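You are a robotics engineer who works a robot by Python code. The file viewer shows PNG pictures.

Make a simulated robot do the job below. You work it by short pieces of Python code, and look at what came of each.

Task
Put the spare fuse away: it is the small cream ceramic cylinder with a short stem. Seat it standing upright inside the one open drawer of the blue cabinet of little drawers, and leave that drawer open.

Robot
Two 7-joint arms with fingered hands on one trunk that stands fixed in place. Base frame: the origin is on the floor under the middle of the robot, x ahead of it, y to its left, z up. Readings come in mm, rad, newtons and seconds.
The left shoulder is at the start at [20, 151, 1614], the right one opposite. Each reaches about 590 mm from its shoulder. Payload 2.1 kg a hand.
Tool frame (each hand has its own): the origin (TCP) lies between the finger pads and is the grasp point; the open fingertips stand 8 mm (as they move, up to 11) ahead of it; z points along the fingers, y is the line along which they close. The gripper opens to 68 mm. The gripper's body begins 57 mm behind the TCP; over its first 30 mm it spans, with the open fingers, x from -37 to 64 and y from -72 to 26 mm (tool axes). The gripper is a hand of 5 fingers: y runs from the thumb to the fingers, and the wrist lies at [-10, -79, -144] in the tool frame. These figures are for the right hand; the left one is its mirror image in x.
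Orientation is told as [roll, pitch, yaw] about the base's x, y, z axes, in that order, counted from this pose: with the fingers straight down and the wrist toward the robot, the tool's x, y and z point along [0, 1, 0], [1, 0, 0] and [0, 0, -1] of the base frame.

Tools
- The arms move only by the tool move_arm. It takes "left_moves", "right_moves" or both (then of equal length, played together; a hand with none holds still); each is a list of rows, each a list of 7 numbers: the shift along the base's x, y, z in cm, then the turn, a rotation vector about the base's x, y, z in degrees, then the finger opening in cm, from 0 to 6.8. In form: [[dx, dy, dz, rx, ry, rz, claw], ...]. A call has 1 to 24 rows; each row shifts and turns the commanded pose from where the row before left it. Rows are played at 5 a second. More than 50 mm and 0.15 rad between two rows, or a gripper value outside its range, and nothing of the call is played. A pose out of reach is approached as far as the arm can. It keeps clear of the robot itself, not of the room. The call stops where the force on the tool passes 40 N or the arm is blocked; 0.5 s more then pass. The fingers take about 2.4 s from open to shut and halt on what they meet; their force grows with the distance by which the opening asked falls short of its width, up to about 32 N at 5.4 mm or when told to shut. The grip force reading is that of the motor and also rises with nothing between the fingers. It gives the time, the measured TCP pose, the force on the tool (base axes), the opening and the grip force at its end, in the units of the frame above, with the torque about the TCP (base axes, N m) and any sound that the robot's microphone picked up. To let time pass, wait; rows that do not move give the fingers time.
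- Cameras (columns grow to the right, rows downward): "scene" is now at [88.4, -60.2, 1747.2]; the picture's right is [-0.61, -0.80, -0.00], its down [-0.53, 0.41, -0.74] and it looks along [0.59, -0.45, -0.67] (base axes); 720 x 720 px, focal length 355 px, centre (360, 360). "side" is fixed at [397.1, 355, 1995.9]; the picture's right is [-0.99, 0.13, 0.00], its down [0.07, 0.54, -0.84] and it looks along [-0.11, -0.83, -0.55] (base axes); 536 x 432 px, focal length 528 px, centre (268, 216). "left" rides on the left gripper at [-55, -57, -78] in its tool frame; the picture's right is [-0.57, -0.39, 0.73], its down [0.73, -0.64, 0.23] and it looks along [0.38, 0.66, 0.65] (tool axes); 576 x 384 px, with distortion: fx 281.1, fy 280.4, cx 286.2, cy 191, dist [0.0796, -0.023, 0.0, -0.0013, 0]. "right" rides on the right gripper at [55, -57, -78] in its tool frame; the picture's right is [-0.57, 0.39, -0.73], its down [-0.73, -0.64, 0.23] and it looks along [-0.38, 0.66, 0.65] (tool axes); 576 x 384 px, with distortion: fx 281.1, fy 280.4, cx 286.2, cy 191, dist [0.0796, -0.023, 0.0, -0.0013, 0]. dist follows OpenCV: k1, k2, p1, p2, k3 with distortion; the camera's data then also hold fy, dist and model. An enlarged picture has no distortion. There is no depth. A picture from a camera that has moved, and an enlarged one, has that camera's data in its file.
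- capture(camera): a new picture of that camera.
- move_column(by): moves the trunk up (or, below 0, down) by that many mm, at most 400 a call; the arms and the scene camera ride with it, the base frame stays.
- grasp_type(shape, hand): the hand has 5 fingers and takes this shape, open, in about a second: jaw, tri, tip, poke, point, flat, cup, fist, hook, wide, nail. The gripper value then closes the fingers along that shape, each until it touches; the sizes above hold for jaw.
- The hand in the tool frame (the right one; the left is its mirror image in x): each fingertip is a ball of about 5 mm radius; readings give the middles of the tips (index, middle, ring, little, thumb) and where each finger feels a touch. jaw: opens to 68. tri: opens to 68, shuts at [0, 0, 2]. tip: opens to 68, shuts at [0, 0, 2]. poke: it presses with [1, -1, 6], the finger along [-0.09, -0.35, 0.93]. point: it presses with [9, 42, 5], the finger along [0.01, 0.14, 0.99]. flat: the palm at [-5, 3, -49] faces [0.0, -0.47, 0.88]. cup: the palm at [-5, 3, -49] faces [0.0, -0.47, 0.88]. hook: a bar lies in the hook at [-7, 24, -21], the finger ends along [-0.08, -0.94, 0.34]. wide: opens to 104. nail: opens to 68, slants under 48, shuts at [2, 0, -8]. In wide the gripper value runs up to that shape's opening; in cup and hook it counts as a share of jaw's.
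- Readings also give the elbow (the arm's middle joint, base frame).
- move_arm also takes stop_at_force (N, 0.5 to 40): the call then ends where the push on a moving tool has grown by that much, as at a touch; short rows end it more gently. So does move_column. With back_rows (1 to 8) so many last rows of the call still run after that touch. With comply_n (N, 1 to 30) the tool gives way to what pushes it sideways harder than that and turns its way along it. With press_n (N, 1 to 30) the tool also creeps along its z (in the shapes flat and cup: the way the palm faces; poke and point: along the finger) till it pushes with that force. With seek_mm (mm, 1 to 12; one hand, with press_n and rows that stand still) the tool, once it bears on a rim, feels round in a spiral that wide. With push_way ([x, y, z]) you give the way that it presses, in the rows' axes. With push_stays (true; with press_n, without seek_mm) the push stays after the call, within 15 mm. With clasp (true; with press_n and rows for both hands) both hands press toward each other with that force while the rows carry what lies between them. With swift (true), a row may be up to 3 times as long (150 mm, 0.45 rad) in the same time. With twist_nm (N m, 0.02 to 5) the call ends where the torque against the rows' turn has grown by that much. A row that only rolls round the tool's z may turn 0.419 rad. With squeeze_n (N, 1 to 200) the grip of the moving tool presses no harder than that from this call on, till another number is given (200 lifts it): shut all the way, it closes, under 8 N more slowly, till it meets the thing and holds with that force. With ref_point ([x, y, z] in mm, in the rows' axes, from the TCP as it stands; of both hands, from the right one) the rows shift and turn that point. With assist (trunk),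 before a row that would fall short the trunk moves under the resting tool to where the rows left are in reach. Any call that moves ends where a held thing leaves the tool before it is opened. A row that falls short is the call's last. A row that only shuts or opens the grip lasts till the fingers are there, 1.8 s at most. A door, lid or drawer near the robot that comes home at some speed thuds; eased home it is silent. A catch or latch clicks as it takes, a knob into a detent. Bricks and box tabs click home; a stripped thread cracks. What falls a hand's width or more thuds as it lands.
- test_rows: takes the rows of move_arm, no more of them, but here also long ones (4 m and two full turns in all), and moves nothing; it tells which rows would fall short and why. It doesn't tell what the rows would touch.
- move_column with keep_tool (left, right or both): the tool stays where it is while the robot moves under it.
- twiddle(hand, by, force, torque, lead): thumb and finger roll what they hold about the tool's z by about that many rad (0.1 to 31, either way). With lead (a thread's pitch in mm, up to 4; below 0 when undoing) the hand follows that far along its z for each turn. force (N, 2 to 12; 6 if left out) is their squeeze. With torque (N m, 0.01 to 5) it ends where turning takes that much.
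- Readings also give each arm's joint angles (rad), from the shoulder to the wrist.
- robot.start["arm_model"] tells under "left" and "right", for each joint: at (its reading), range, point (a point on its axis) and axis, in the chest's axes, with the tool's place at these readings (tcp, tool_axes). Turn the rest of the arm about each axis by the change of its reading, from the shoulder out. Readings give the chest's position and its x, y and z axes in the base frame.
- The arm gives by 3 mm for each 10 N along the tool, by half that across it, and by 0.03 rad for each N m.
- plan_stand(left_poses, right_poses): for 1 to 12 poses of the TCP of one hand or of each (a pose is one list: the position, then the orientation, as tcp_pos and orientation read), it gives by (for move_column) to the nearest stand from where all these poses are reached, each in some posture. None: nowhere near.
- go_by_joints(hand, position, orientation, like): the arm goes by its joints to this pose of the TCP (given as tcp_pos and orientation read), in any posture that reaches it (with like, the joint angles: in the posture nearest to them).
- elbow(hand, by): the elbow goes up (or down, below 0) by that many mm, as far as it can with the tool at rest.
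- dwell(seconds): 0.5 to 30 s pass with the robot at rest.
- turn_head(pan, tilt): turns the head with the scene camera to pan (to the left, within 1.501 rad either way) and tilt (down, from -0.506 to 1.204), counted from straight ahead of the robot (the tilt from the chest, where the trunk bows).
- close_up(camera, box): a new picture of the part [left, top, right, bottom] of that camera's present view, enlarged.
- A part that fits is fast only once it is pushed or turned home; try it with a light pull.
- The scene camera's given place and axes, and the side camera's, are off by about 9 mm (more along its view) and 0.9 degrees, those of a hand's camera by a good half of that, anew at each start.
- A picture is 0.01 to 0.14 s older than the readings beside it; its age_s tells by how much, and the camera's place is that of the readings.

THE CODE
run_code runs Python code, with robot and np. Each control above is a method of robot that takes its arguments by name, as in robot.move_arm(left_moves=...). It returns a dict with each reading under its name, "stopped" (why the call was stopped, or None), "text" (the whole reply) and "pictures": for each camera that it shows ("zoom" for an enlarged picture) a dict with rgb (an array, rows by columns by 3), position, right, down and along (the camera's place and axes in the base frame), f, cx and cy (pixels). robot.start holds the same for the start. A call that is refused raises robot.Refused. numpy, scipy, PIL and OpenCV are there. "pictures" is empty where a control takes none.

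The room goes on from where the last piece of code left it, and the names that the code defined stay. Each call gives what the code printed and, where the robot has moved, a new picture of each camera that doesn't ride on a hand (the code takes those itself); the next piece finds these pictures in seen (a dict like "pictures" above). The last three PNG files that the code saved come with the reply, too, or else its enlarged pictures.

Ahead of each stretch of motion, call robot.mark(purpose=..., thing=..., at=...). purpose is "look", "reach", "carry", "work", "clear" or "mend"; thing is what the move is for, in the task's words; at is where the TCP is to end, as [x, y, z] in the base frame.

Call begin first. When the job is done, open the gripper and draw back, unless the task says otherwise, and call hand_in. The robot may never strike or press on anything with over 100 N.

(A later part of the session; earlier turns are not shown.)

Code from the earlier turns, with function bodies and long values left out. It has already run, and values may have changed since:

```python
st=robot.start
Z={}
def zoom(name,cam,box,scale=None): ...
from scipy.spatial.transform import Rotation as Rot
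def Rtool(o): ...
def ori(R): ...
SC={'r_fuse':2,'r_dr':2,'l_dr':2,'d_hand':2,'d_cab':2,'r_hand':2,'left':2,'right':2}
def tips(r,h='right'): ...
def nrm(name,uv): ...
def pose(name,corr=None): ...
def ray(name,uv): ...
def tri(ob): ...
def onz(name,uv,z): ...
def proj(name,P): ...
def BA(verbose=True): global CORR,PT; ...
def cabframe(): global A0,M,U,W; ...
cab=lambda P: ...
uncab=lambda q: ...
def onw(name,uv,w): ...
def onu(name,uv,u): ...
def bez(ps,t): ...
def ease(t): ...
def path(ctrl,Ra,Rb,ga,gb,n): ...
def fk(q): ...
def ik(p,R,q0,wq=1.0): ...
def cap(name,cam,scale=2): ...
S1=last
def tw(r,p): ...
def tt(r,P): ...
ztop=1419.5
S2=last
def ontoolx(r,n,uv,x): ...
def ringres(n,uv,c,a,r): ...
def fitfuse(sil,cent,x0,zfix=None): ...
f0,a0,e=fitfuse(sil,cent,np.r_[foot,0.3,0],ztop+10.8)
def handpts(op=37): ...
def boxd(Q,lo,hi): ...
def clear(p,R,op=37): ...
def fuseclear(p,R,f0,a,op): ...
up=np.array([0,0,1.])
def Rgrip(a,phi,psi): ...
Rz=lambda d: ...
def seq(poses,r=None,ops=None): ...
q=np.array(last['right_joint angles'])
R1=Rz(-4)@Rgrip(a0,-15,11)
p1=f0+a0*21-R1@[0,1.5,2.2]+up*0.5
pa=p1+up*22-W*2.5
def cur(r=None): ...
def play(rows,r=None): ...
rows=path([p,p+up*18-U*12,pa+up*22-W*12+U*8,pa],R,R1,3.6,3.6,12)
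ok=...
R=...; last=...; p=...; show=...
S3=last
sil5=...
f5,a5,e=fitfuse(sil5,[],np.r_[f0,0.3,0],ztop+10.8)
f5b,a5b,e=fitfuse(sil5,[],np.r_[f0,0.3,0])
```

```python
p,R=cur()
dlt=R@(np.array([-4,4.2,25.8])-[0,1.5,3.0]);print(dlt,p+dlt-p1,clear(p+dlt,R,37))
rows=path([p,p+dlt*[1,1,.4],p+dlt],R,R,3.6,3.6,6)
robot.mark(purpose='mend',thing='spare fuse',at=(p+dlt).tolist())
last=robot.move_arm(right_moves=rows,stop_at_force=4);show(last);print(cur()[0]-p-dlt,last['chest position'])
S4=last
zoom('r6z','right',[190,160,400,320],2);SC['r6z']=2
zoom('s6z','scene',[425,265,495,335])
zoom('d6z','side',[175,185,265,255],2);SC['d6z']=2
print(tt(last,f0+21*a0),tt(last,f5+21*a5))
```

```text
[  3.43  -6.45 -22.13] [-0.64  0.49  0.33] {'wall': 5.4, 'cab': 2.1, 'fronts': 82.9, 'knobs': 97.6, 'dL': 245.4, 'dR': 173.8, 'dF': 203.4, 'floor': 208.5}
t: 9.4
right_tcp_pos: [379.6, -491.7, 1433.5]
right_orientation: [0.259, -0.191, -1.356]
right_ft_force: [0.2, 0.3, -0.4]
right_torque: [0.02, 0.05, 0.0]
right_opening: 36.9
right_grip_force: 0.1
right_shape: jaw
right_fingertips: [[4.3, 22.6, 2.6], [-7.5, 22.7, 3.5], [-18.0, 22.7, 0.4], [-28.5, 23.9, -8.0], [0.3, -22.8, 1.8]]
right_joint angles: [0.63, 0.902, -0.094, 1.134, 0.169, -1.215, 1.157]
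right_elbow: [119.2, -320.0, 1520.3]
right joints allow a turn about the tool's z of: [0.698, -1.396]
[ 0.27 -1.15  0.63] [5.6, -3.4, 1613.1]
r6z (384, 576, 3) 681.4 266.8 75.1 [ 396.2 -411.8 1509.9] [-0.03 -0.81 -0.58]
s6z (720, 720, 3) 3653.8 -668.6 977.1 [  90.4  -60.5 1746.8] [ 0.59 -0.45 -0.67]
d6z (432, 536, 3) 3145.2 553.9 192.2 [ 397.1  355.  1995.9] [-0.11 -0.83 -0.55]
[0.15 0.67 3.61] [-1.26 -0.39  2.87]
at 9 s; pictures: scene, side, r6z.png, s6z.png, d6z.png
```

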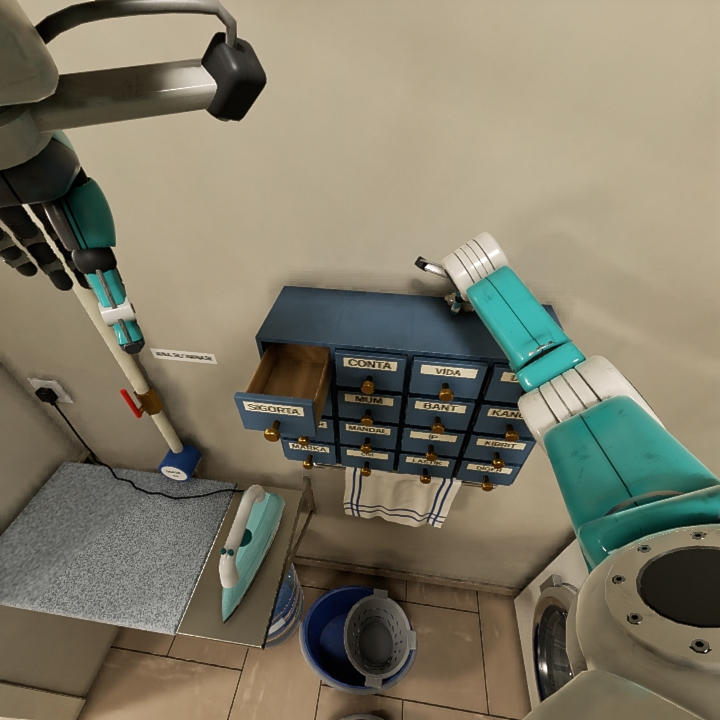

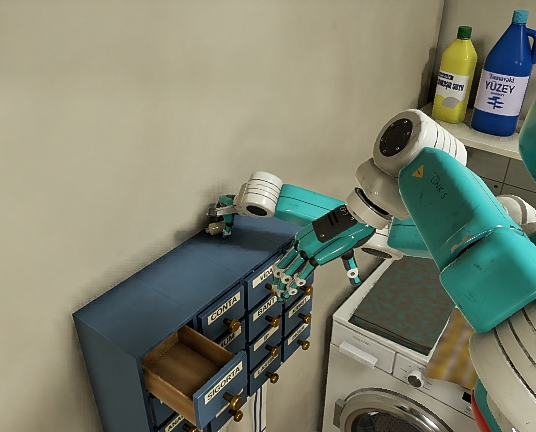

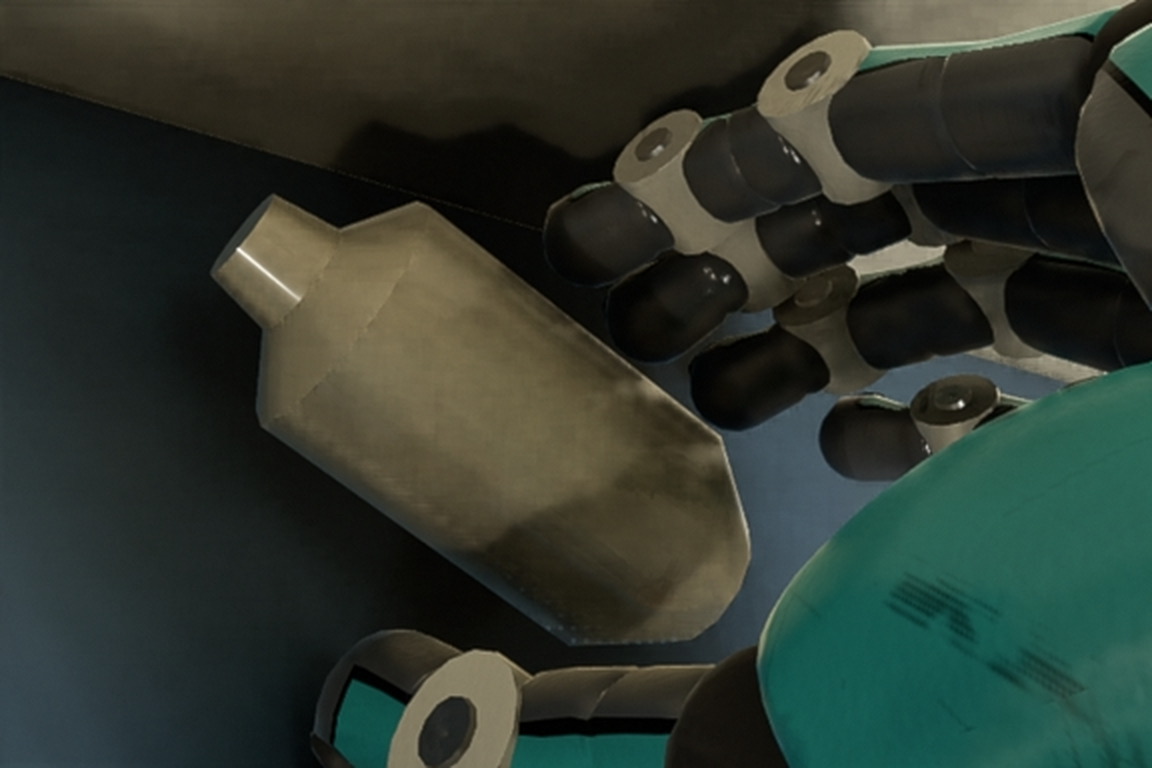

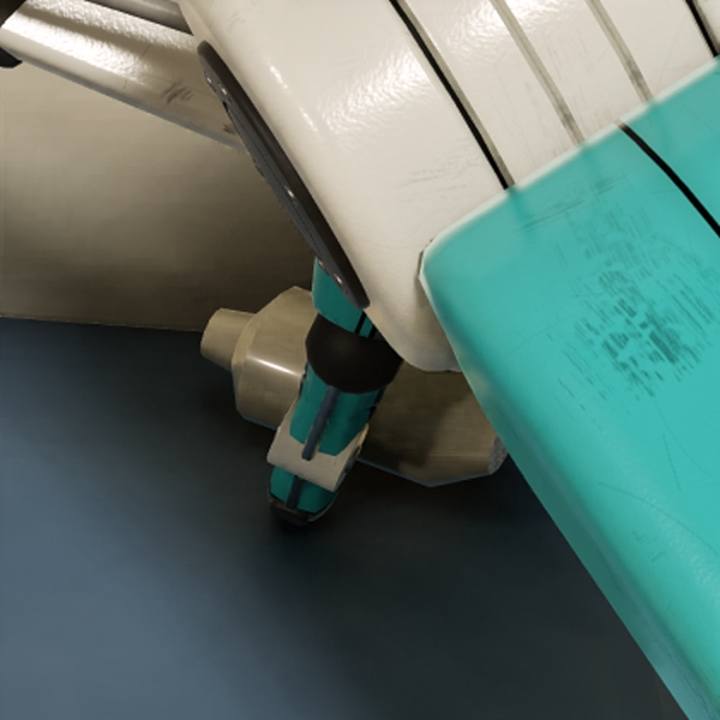

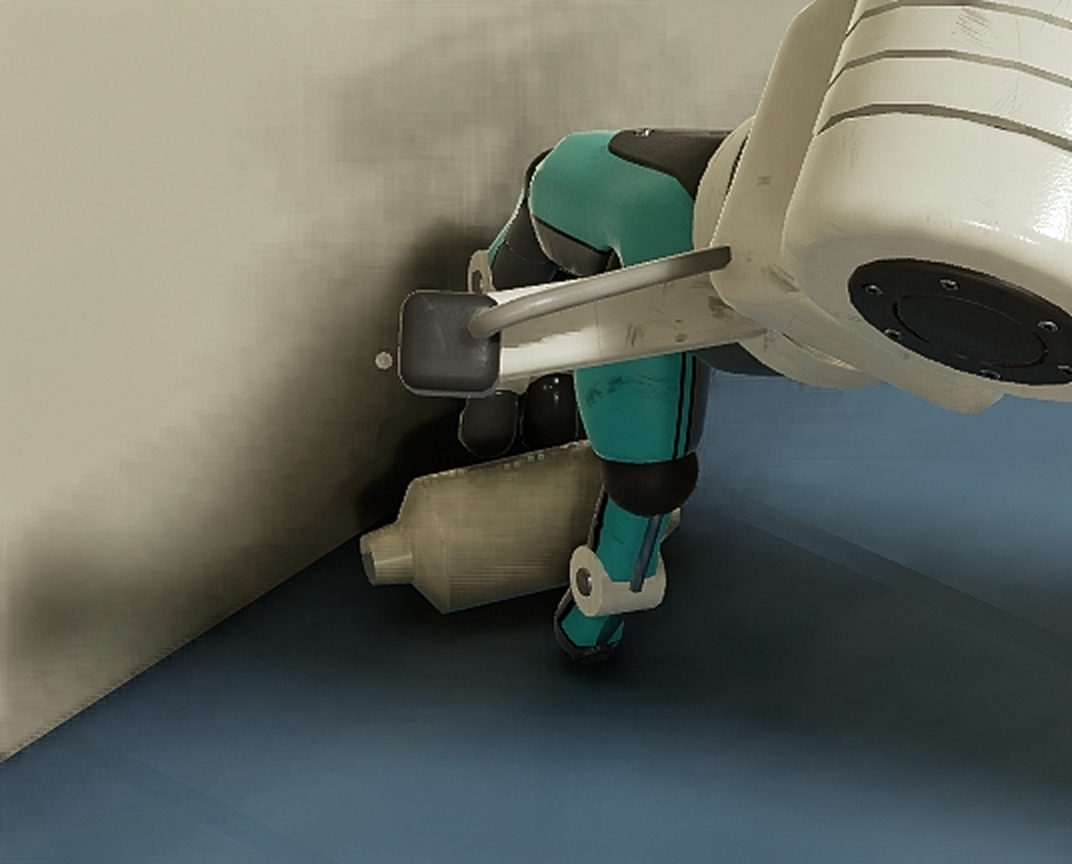

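```python
robot.mark(purpose='mend',thing='spare fuse',at=cur()[0].tolist())
last=robot.move_arm(right_moves=[[0,0,0,0,0,0,1.4],[0,0,0,0,0,0,1.4]],squeeze_n=6);show(last)
S5=last
zoom('r7z','right',[190,160,400,320],2);SC['r7z']=2
zoom('s7z','scene',[425,265,495,335])
zoom('d7z','side',[175,185,265,255],2);SC['d7z']=2
```

```text
t: 10.9
right_tcp_pos: [379.1, -491.5, 1433.4]
right_orientation: [0.259, -0.191, -1.356]
right_ft_force: [-0.1, -0.4, 0.6]
right_mean force: [0.05, -0.06, -0.13]
right_torque: [0.0, -0.02, 0.01]
right_opening: 16.2
right_grip_force: 6.3
right_shape: jaw
right_fingertips: [[3.5, 13.2, 2.3], [-6.6, 12.0, 3.4], [-17.9, 9.0, -0.2], [-28.0, 7.9, -8.5], [1.0, -14.5, 2.6]]
right_touch: [[3.5, 11.5, 2.7], [-7.5, 9.9, 2.1], [-15.2, 7.0, -0.4], -, [1.5, -10.6, 1.8]]
right_joint angles: [0.625, 0.904, -0.093, 1.14, 0.171, -1.216, 1.159]
right_elbow: [119.2, -320.0, 1520.3]
right joints allow a turn about the tool's z of: [0.698, -1.396]
r7z (384, 576, 3) 681.4 266.8 75.1 [ 395.7 -411.6 1509.8] [-0.03 -0.81 -0.58]
s7z (720, 720, 3) 3653.8 -668.6 977.1 [  90.4  -60.5 1746.8] [ 0.59 -0.45 -0.67]
d7z (432, 536, 3) 3145.2 553.9 192.2 [ 397.1  355.  1995.9] [-0.11 -0.83 -0.55]
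at 11 s; pictures: scene, side, r7z.png, s7z.png, d7z.png
```

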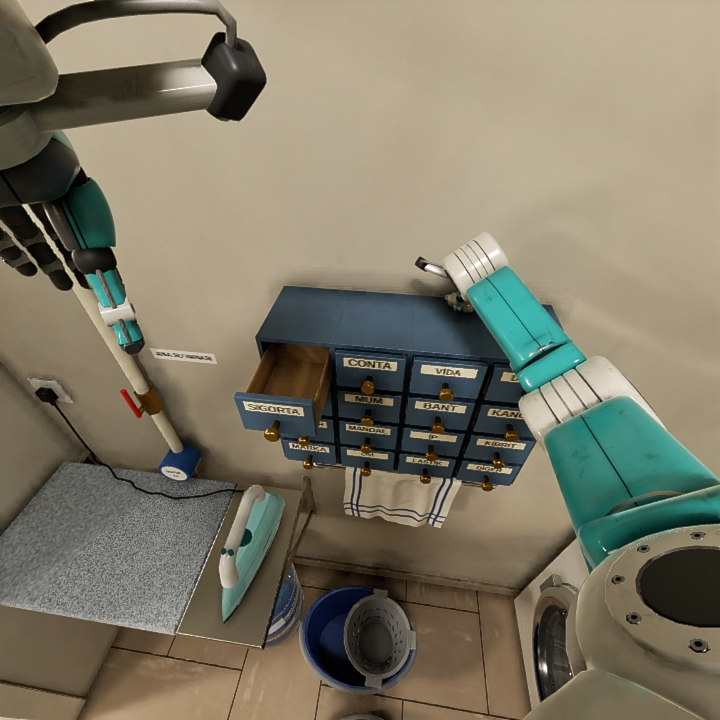

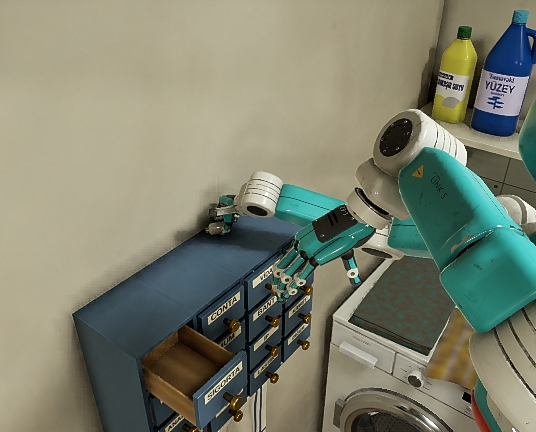

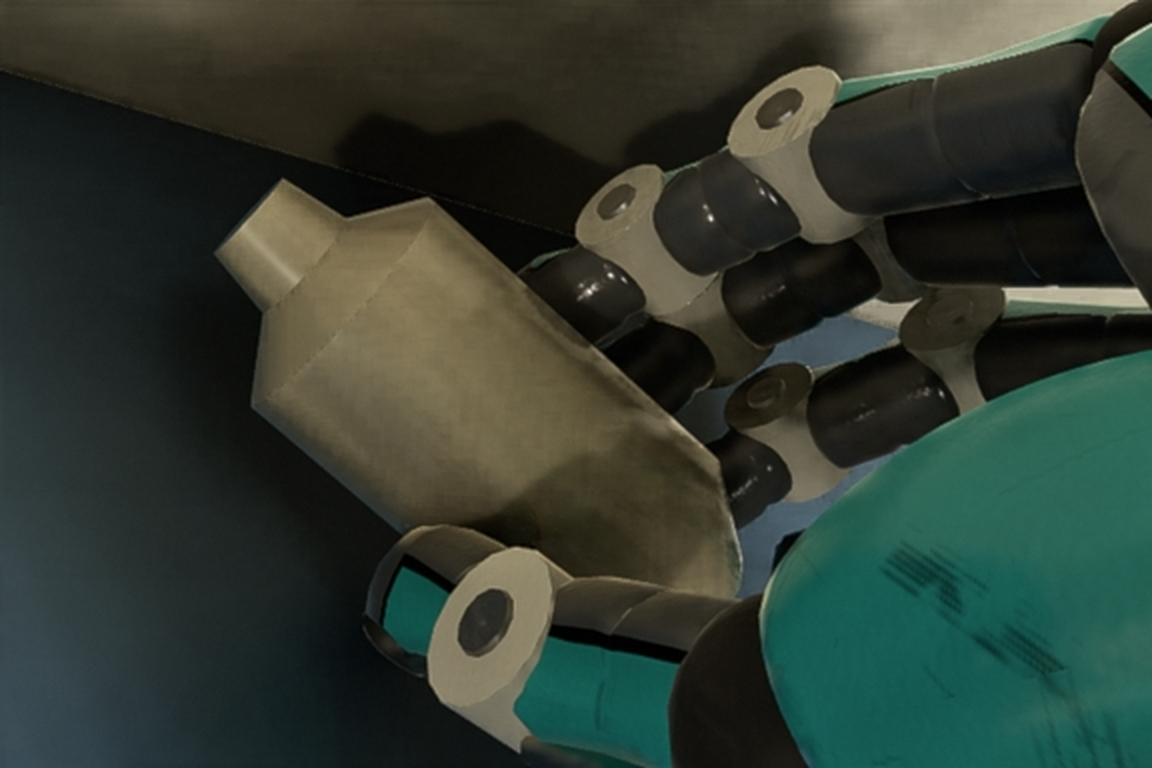

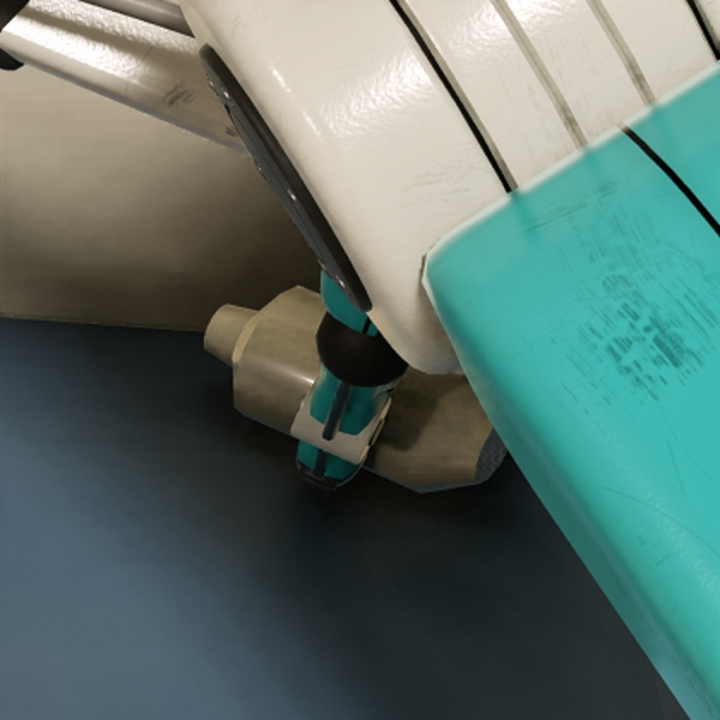

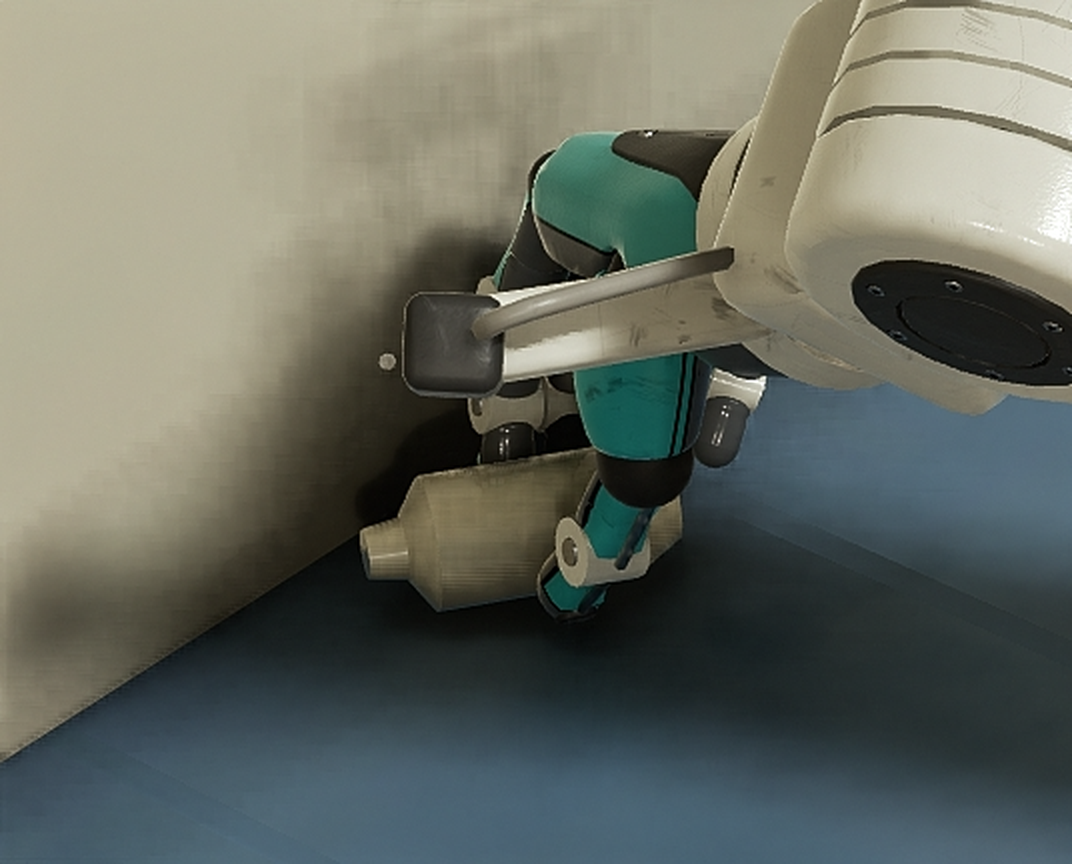

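```python
sil7=[('r7z',(430,197),40,10.9),('r7z',(251,404),40,10.9),('r7z',(718,459),8,10.9),('r7z',(282,177),50,4.1),('r7z',(215,252),50,4.1),
('s7z',(298,285),40,10.9),('s7z',(420,493),8,10.9),('d7z',(416,476),40,10.9),('d7z',(439,611),40,10.9)]
f7,a7,e=fitfuse(sil7,[('d7z',(365,553),50)],np.r_[f0,0.2,0],ztop+10.8);print(f7,a7,e,np.degrees(np.arctan2(a7[1],a7[0])))
p,R=cur()
ft=tt(last,f7);at=R.T@a7;print(ft,at,ft+21*at)
yaw7=np.degrees(np.arctan2(a7[1],a7[0]));a7h=Rz(yaw7)@[1,0,0]
a2=Rz(-12)@[0,1,0];c2=uncab([255,64,0]);c2[2]=f7[2]
Rm=Rz(78-yaw7)@Rot.from_rotvec(a7h*np.radians(7)).as_matrix()@R
pm=c2-Rm@(ft+25*at);print(Rm[:,1],Rm@at,cab(pm))
rows=path([p,p+up*14-W*6,pm+up*22,pm+up*5],R,Rm,1.4,1.4,14)
ok=True
for pp,RR,op in play(rows):
    c=clear(pp,RR,22);print(cab(pp),c['wall'],c['cab'],cab(pp+RR@(ft+50*at)));ok&=c['wall']>3
print(np.abs(np.array(rows)).max(0))
if ok and abs(Rm[2,1])<0.1:
    robot.mark(purpose='mend',thing='spare fuse',at=pm.tolist())
    last=robot.move_arm(right_moves=rows);show(last);print(cur()[0]-pm)
    if not last['stopped']:
        dz=cur()[0][2]-pm[2]+1.5
        last=robot.move_arm(right_moves=[[0,0,-dz/50,0,0,0,1.4]]*5,stop_at_force=2);show(last);print(cur()[0]-pm)
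    S6=last
    def around(name,cam,P,hw,hh,scale=None):
        Z['_t']=dict(robot.capture(camera=cam)['pictures'][cam]);Z['_t']['cam']=cam;u,v=proj('_t',P);H,Wd=Z['_t']['rgb'].shape[:2]
        u=int(np.clip(u,hw,Wd-hw));v=int(np.clip(v,hh,H-hh))
        zoom(name,cam,[u-hw,v-hh,u+hw,v+hh],scale);SC[name]=scale or 1
    zoom('r8z','right',[190,160,400,320],2);SC['r8z']=2
    around('s8z','scene',c2,35,35);around('d8z','side',c2,45,36,2)
```

```text
[ 359.3  -493.47 1430.79] [0.99 0.17 0.  ] 0.4892069010911655 9.579129955672224
[-19.65  -2.75  -3.  ] [0.96 0.05 0.26] [ 0.58 -1.76  2.54]
[ 0.98 -0.16  0.07] [0.21 0.98 0.  ] [258.42  68.19  13.87]
[308.5  114.28  15.06] 7.7 5.1 [282.88 130.23  12.44]
[307.56 112.55  17.48] 8.1 7.5 [281.2  127.22  14.78]
[305.1  109.5   20.27] 9.0 10.4 [277.71 122.14  17.46]
[301.24 105.46  22.85] 10.6 13.1 [272.77 115.39  19.93]
[296.33 100.73  25.04] 12.8 15.5 [266.93 107.4   22.03]
[290.68  95.57  26.76] 15.6 17.4 [260.7   98.58  23.69]
[284.62  90.21  27.94] 18.9 18.8 [254.5   89.36  24.87]
[278.45  84.88  28.51] 22.8 19.6 [248.67  80.19  25.49]
[272.47  79.81  28.4 ] 26.1 19.7 [243.49  71.5   25.47]
[267.02  75.26  27.48] 29.0 18.6 [239.14  63.74  24.68]
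[262.5   71.52  25.62] 31.7 16.6 [235.85  57.37  22.96]
[259.52  69.08  22.8 ] 33.6 13.6 [234.    52.96  20.26]
[258.5   68.25  19.99] 34.2 10.7 [233.79  50.89  17.54]
[258.42  68.19  18.87] 34.2 9.6 [234.02  50.4   16.46]
[0.06 0.81 0.28 0.57 0.55 7.27 1.4 ]
t: 14.2
right_tcp_pos: [382.9, -423.1, 1436.7]
right_orientation: [0.267, -0.066, -0.165]
right_ft_force: [1.0, -0.7, -0.1]
right_torque: [0.0, 0.0, 0.02]
right_opening: 16.1
right_grip_force: 6.1
right_shape: jaw
right_fingertips: [[3.5, 13.2, 2.3], [-6.6, 12.0, 3.4], [-16.9, 9.4, -0.7], [-28.0, 7.9, -8.5], [0.3, -14.9, 2.4]]
right_touch: [[4.3, 10.2, 3.2], [-7.6, 10.1, 2.1], [-17.0, 6.9, 0.0], -, [0.3, -12.1, 2.0]]
right_joint angles: [0.737, 0.986, -0.047, 0.881, 1.22, -1.223, -0.337]
right_elbow: [119.6, -334.0, 1538.0]
right joints allow a turn about the tool's z of: [1.571, -0.175]
[ 1.33 -0.01  3.49]
t: 15.5
right_tcp_pos: [382.6, -423.5, 1432.8]
right_orientation: [0.267, -0.066, -0.165]
right_ft_force: [-0.3, 0.3, 0.5]
right_torque: [-0.01, 0.0, 0.0]
right_opening: 15.6
right_grip_force: 6.0
right_shape: jaw
right_fingertips: [[3.5, 13.2, 2.3], [-6.6, 12.0, 3.4], [-16.9, 9.4, -0.7], [-28.0, 7.9, -8.5], [0.1, -13.7, 2.2]]
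right_touch: [[3.7, 9.9, 3.4], [-6.9, 9.8, 2.6], [-16.4, 6.6, 0.1], -, [-0.7, -12.8, 2.2]]
right_joint angles: [0.733, 0.981, -0.044, 0.866, 1.222, -1.211, -0.353]
right_elbow: [119.6, -330.4, 1539.8]
right joints allow a turn about the tool's z of: [1.571, -0.175]
[ 1.03 -0.41 -0.41]
r8z (384, 576, 3) 681.4 266.8 75.1 [ 325.8 -381.3 1519.6] [ 0.67 -0.31 -0.68]
s8z (720, 720, 3) 3653.8 -349.7 781.7 [  90.3  -60.6 1746.8] [ 0.59 -0.45 -0.67]
d8z (432, 536, 3) 3145.2 542.0 13.5 [ 397.1  355.  1995.9] [-0.11 -0.83 -0.55]
at 15 s; pictures: scene, side, r8z.png, s8z.png, d8z.png
```

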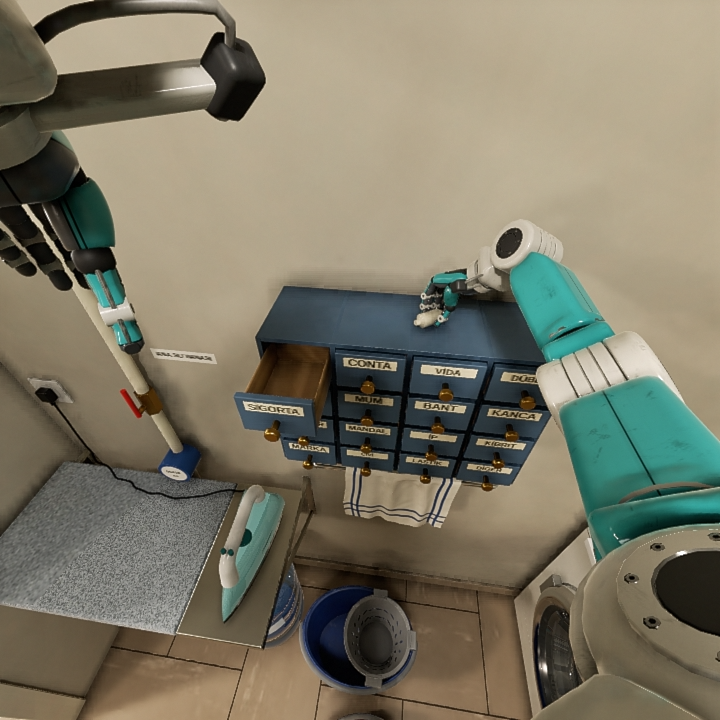

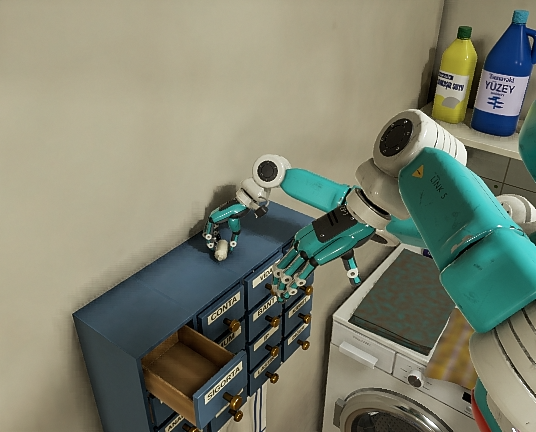

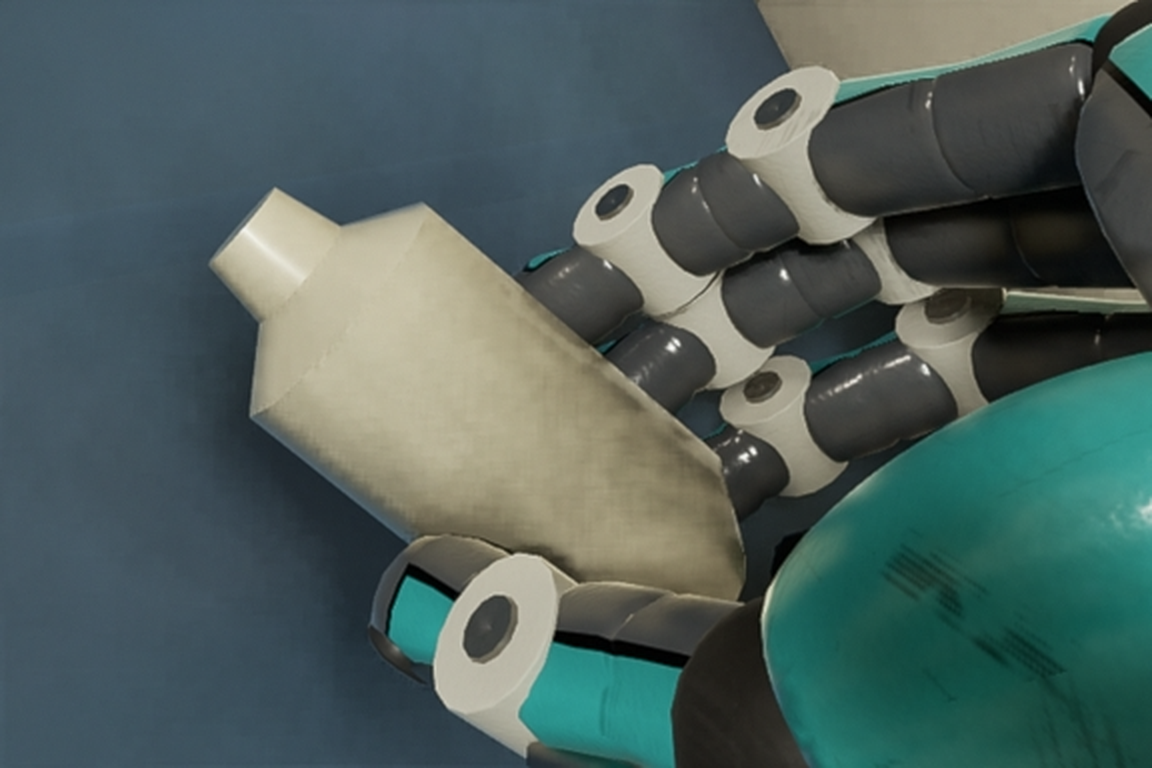

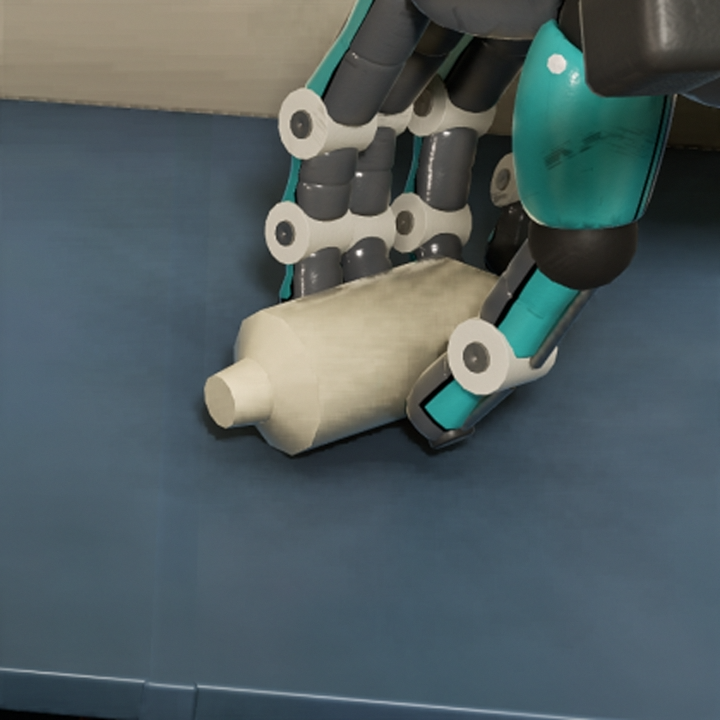

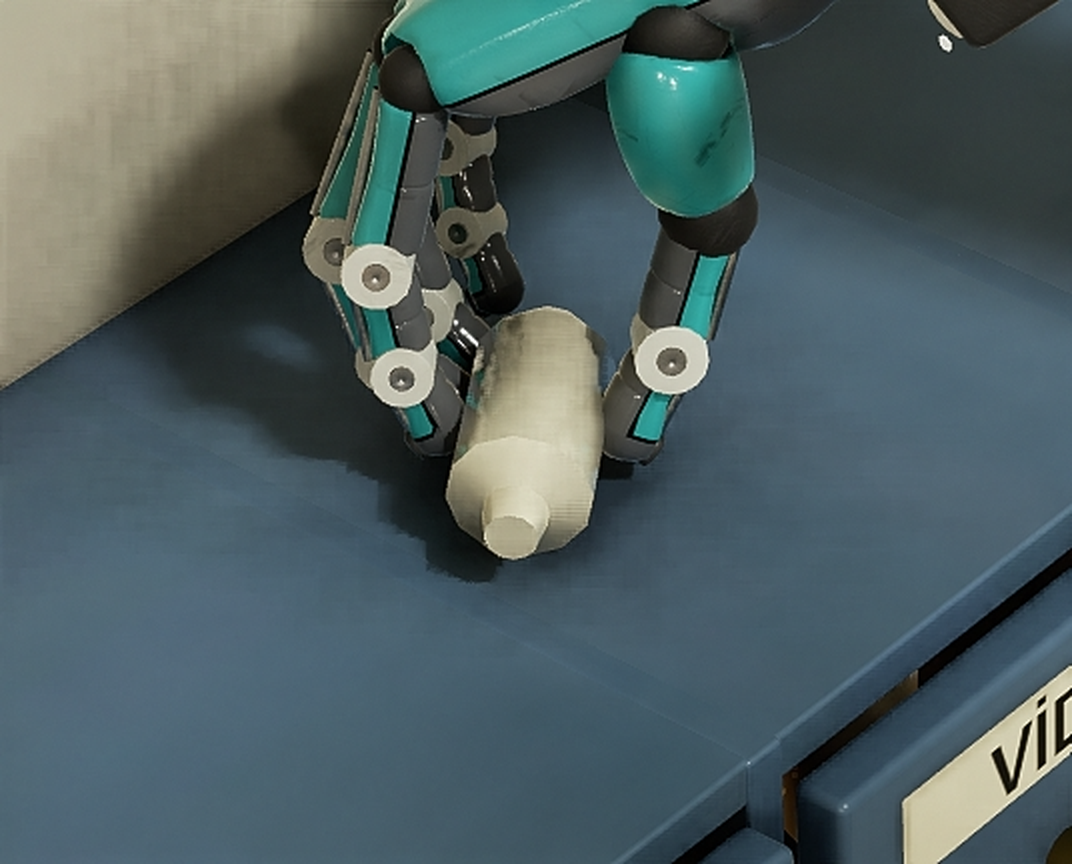

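```python
t8=tri({'s8z':(219,401),'d8z':(511,537),'r8z':(242,225)});print(t8,cab(t8),cab(tri({'s8z':(219,401),'d8z':(511,537)})))
if cab(t8)[2]<12.3:
    robot.mark(purpose='mend',thing='spare fuse',at=cur()[0].tolist())
    last=robot.move_arm(right_moves=[[0,0,0,0,0,0,2.2],[0,0,0,0,0,0,2.8],[0,0,0.1,0,0,0,3.4],[0,0,0.2,0,0,0,4.0]]);show(last)
    S7=last
    zoom('r9z','right',[190,160,400,320],2);SC['r9z']=2
    around('s9z','scene',c2,35,35);around('d9z','side',c2,45,36,2)
```

```text
[ 387.16 -393.67 1431.07] [233.66  51.36  11.73] [233.68  50.94  11.7 ]
t: 17.8
right_tcp_pos: [382.1, -424.8, 1435.8]
right_orientation: [0.267, -0.066, -0.167]
right_ft_force: [0.0, 1.2, -0.3]
right_torque: [0.02, 0.0, 0.01]
right_opening: 40.6
right_grip_force: 0.1
right_shape: jaw
right_fingertips: [[4.0, 24.8, 3.2], [-7.1, 25.0, 2.7], [-18.6, 25.4, 0.6], [-28.2, 26.3, -7.3], [0.7, -25.5, 2.5]]
right_joint angles: [0.733, 0.984, -0.044, 0.876, 1.222, -1.218, -0.344]
right_elbow: [119.8, -331.6, 1538.4]
right joints allow a turn about the tool's z of: [1.571, -0.175]
r9z (384, 576, 3) 681.4 266.8 75.1 [ 324.  -381.  1521.9] [ 0.67 -0.31 -0.68]
s9z (720, 720, 3) 3653.8 -349.7 781.7 [  90.4  -60.7 1746.8] [ 0.59 -0.45 -0.67]
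d9z (432, 536, 3) 3145.2 542.0 13.5 [ 397.1  355.  1995.9] [-0.11 -0.83 -0.55]
at 18 s; pictures: scene, side, r9z.png, s9z.png, d9z.png
```

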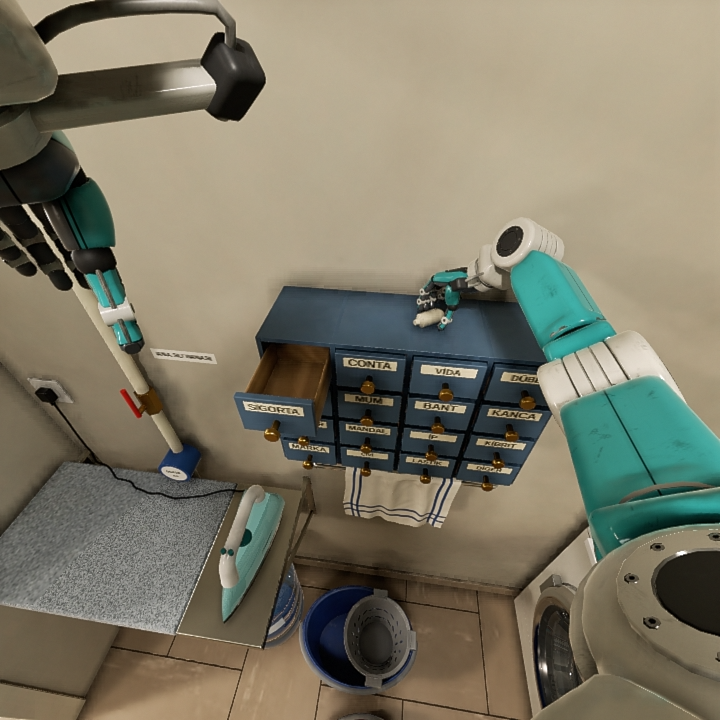

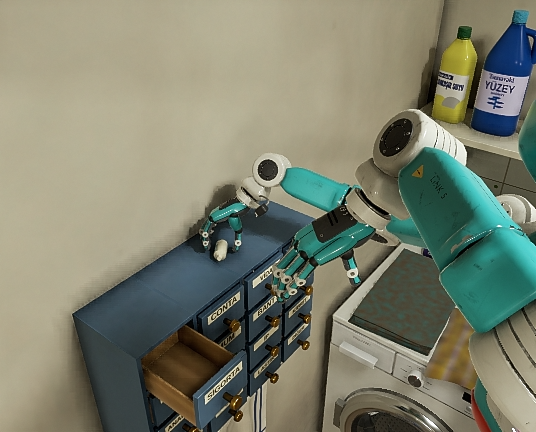

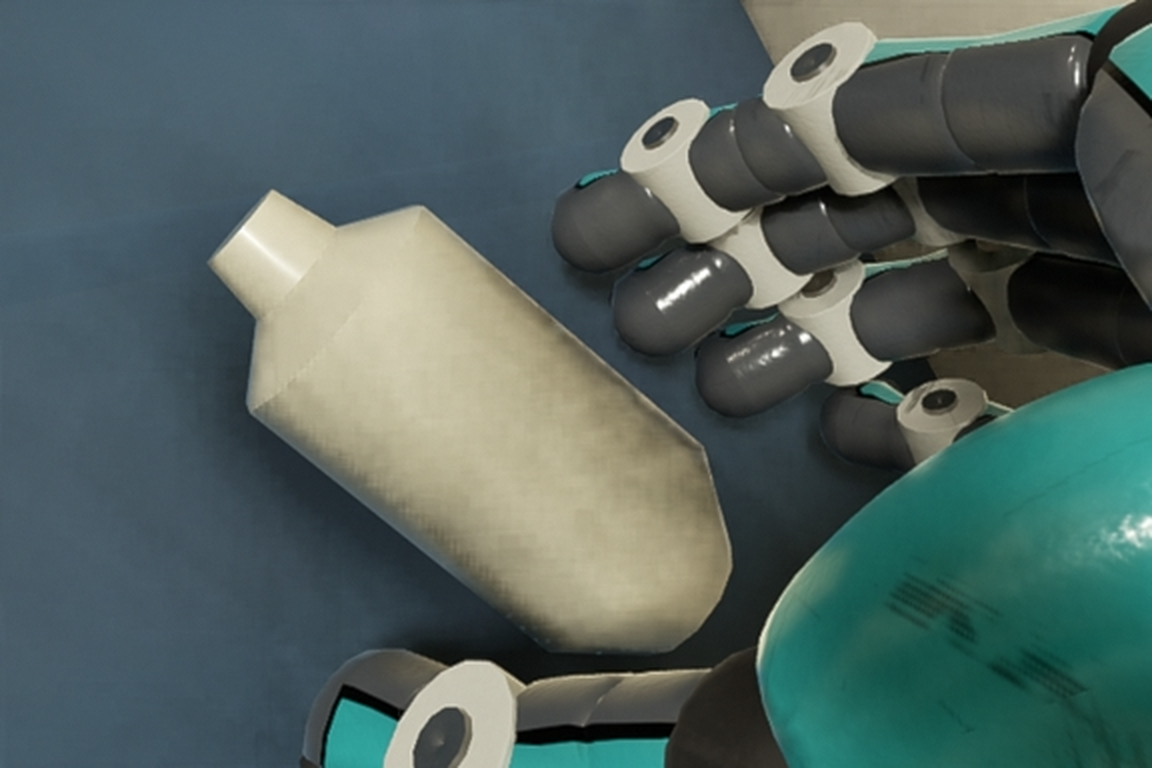

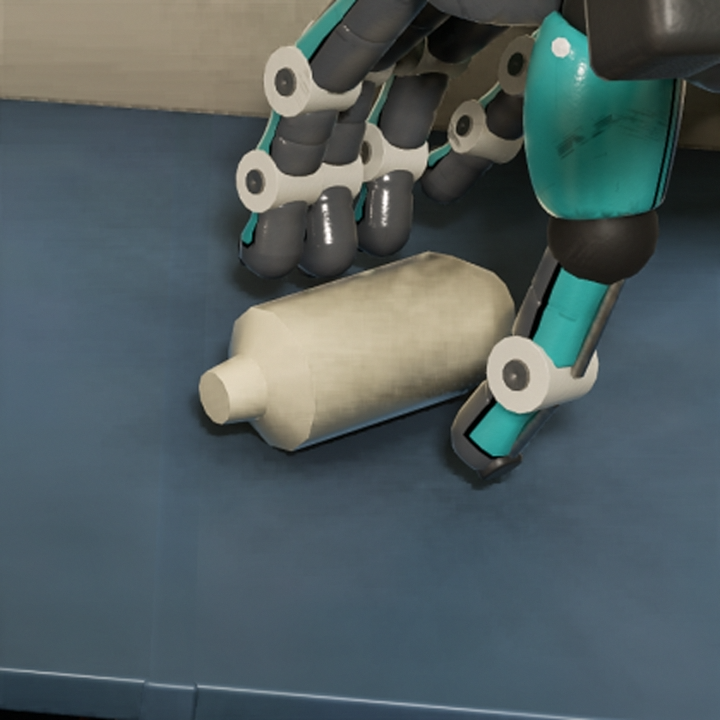

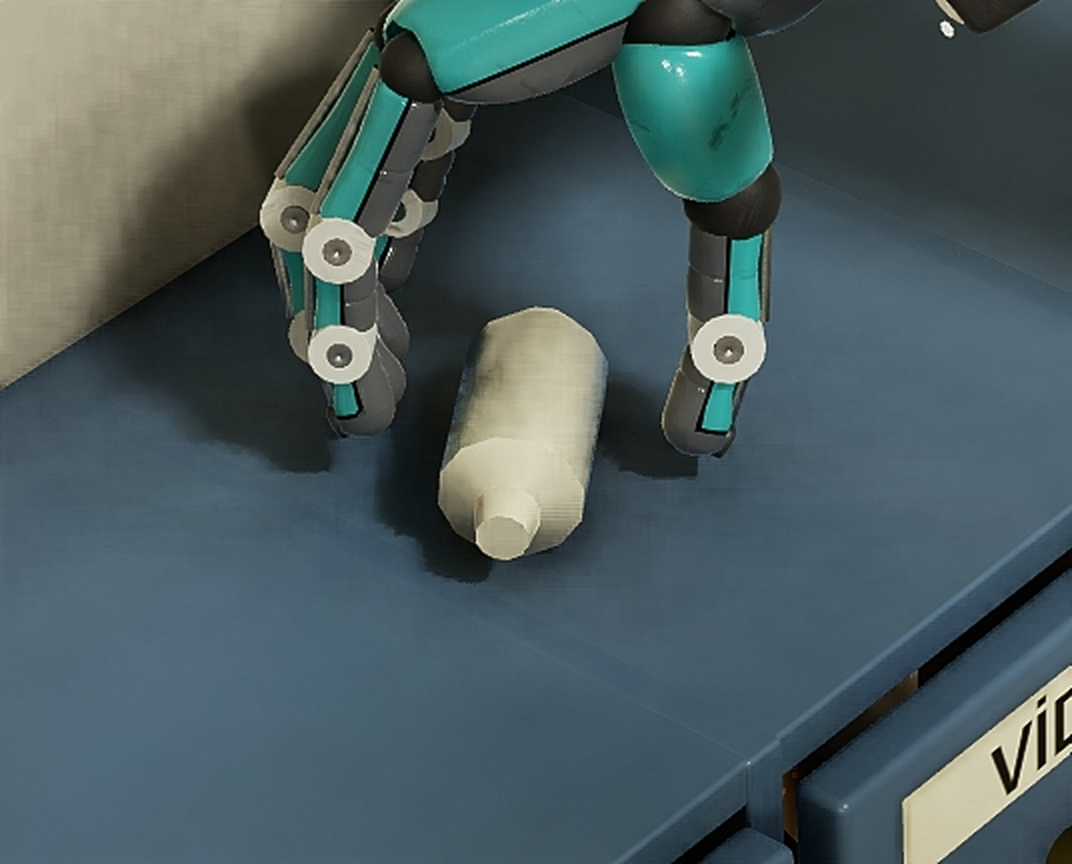

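```python
sil9=[('r9z',(422,205),40,10.9),('r9z',(247,410),40,10.9),('r9z',(704,446),8,10.9),('r9z',(550,651),8,10.9),('r9z',(273,188),50,4.1),('r9z',(206,262),50,4.1),
('s9z',(252,306),40,10.9),('s9z',(291,451),40,10.9),('s9z',(428,251),8,10.9),('d9z',(441,473),40,10.9),('d9z',(584,510),40,10.9),('d9z',(607,378),8,10.9)]
f9,a9,e=fitfuse(sil9,[('d9z',(502,538),50),('s9z',(214,397),50)],np.r_[c2-25*a2,1.36,0],ztop+10.8);yaw9=np.degrees(np.arctan2(a9[1],a9[0]));print(f9,a9,e,yaw9)
a9=Rz(yaw9)@[1,0,0]
PHI=68;gt=np.array([-.6,-.8,2.6])
R2=Rgrip(a9,PHI,4);p2=f9+30*a9-R2@gt;print(cab(p2),clear(p2,R2,40))
p,R=cur()
rows=path([p,p+up*8,p2+up*10,p2+up*6],R,R2,4.0,4.0,17)
ok=True
for pp,RR,op in play(rows):
    c=clear(pp,RR,40);fc=fuseclear(pp,RR,f9,a9,40);print(cab(pp),c['wall'],c['cab'],c['fronts'],c['knobs'],fc);ok&=min(c.values())>5 and fc>5
t=robot.test_rows(right_moves=rows)['text'];print(t,np.abs(np.array(rows)).max(0))
if ok and t.startswith('every'):
    robot.mark(purpose='mend',thing='spare fuse',at=p2.tolist())
    last=robot.move_arm(right_moves=rows);show(last);print(cur()[0]-p2,Rot.from_matrix(cur()[1]@R2.T).as_rotvec(degrees=True))
    S8=last
    zoom('r10z','right',[190,160,400,320],2);SC['r10z']=2
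    around('s10z','scene',c2,45,45);around('d10z','side',c2,60,48,2)
```

```text
[ 379.16 -443.44 1430.71] [ 0.18  0.98 -0.  ] 0.6248059913697482 79.69018741958128
[247.24  62.95  11.84] {'wall': 54.9, 'cab': 3.6, 'fronts': 20.9, 'knobs': 14.7, 'dL': 152.3, 'dR': 74.2, 'dF': 64.0, 'floor': 90.9}
[259.26  69.77  16.65] 30.9 7.9 48.2 66.7 8.2
[259.23  69.75  17.16] 31.4 8.4 48.4 67.1 8.2
[259.1   69.68  17.96] 32.4 9.1 48.7 67.6 8.3
[258.77  69.49  18.94] 33.8 10.1 49.0 68.2 8.4
[258.12  69.12  19.94] 35.4 11.1 49.0 68.8 8.5
[257.13  68.57  20.79] 37.4 11.9 48.9 69.1 8.6
[255.9   67.87  21.35] 39.9 12.5 48.3 69.1 8.6
[254.54  67.09  21.62] 42.4 12.8 47.3 68.9 8.6
[253.14  66.3   21.65] 44.4 12.8 45.9 68.6 8.5
[251.77  65.52  21.46] 46.4 12.7 44.2 68.1 8.3
[250.48  64.79  21.09] 48.4 12.5 42.5 66.5 8.1
[249.34  64.14  20.57] 50.3 12.1 40.1 54.4 7.9
[248.4   63.61  19.93] 51.9 11.5 33.8 43.3 7.7
[247.73  63.22  19.21] 53.2 10.9 29.5 33.8 7.5
[247.36  63.02  18.53] 54.2 10.2 25.7 26.4 7.3
[247.25  62.95  18.03] 54.7 9.7 23.7 21.6 7.2
[247.24  62.95  17.84] 54.9 9.6 23.1 19.9 7.2
every row is in reach
right fingertips at the last pose, as now bent (base frame): [[410.0, -416.0, 1433.0], [408.0, -420.0, 1444.0], [407.0, -421.0, 1455.0], [408.0, -417.0, 1467.0], [360.0, -407.0, 1434.0]] [0.04 0.16 0.1  7.22 1.25 0.55 4.  ]
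t: 22.2
right_tcp_pos: [384.8, -409.4, 1436.6]
right_orientation: [-1.183, -0.063, -0.173]
right_ft_force: [0.4, 0.6, 0.2]
right_torque: [-0.01, -0.01, 0.03]
right_opening: 40.6
right_grip_force: 0.0
right_shape: jaw
right_fingertips: [[4.0, 24.8, 3.2], [-7.1, 25.0, 2.7], [-18.6, 25.4, 0.6], [-28.2, 26.3, -7.3], [0.7, -25.5, 2.5]]
right_joint angles: [0.613, 0.89, -0.651, 1.503, -0.274, -1.398, 0.206]
right_elbow: [126.0, -310.4, 1502.8]
right joints allow a turn about the tool's z of: [1.222, -1.571]
[-0.96  2.07  5.42] [0.28 0.35 0.41]
r10z (384, 576, 3) 681.4 266.8 75.1 [ 346.8 -308.9 1412.2] [ 0.52 -0.84  0.15]
s10z (720, 720, 3) 2841.8 -192.0 688.0 [  90.6  -59.7 1746.8] [ 0.59 -0.45 -0.67]
d10z (432, 536, 3) 2358.9 473.5 64.1 [ 397.1  355.  1995.9] [-0.11 -0.83 -0.55]
at 22 s; pictures: scene, side, r10z.png, s10z.png, d10z.png
```

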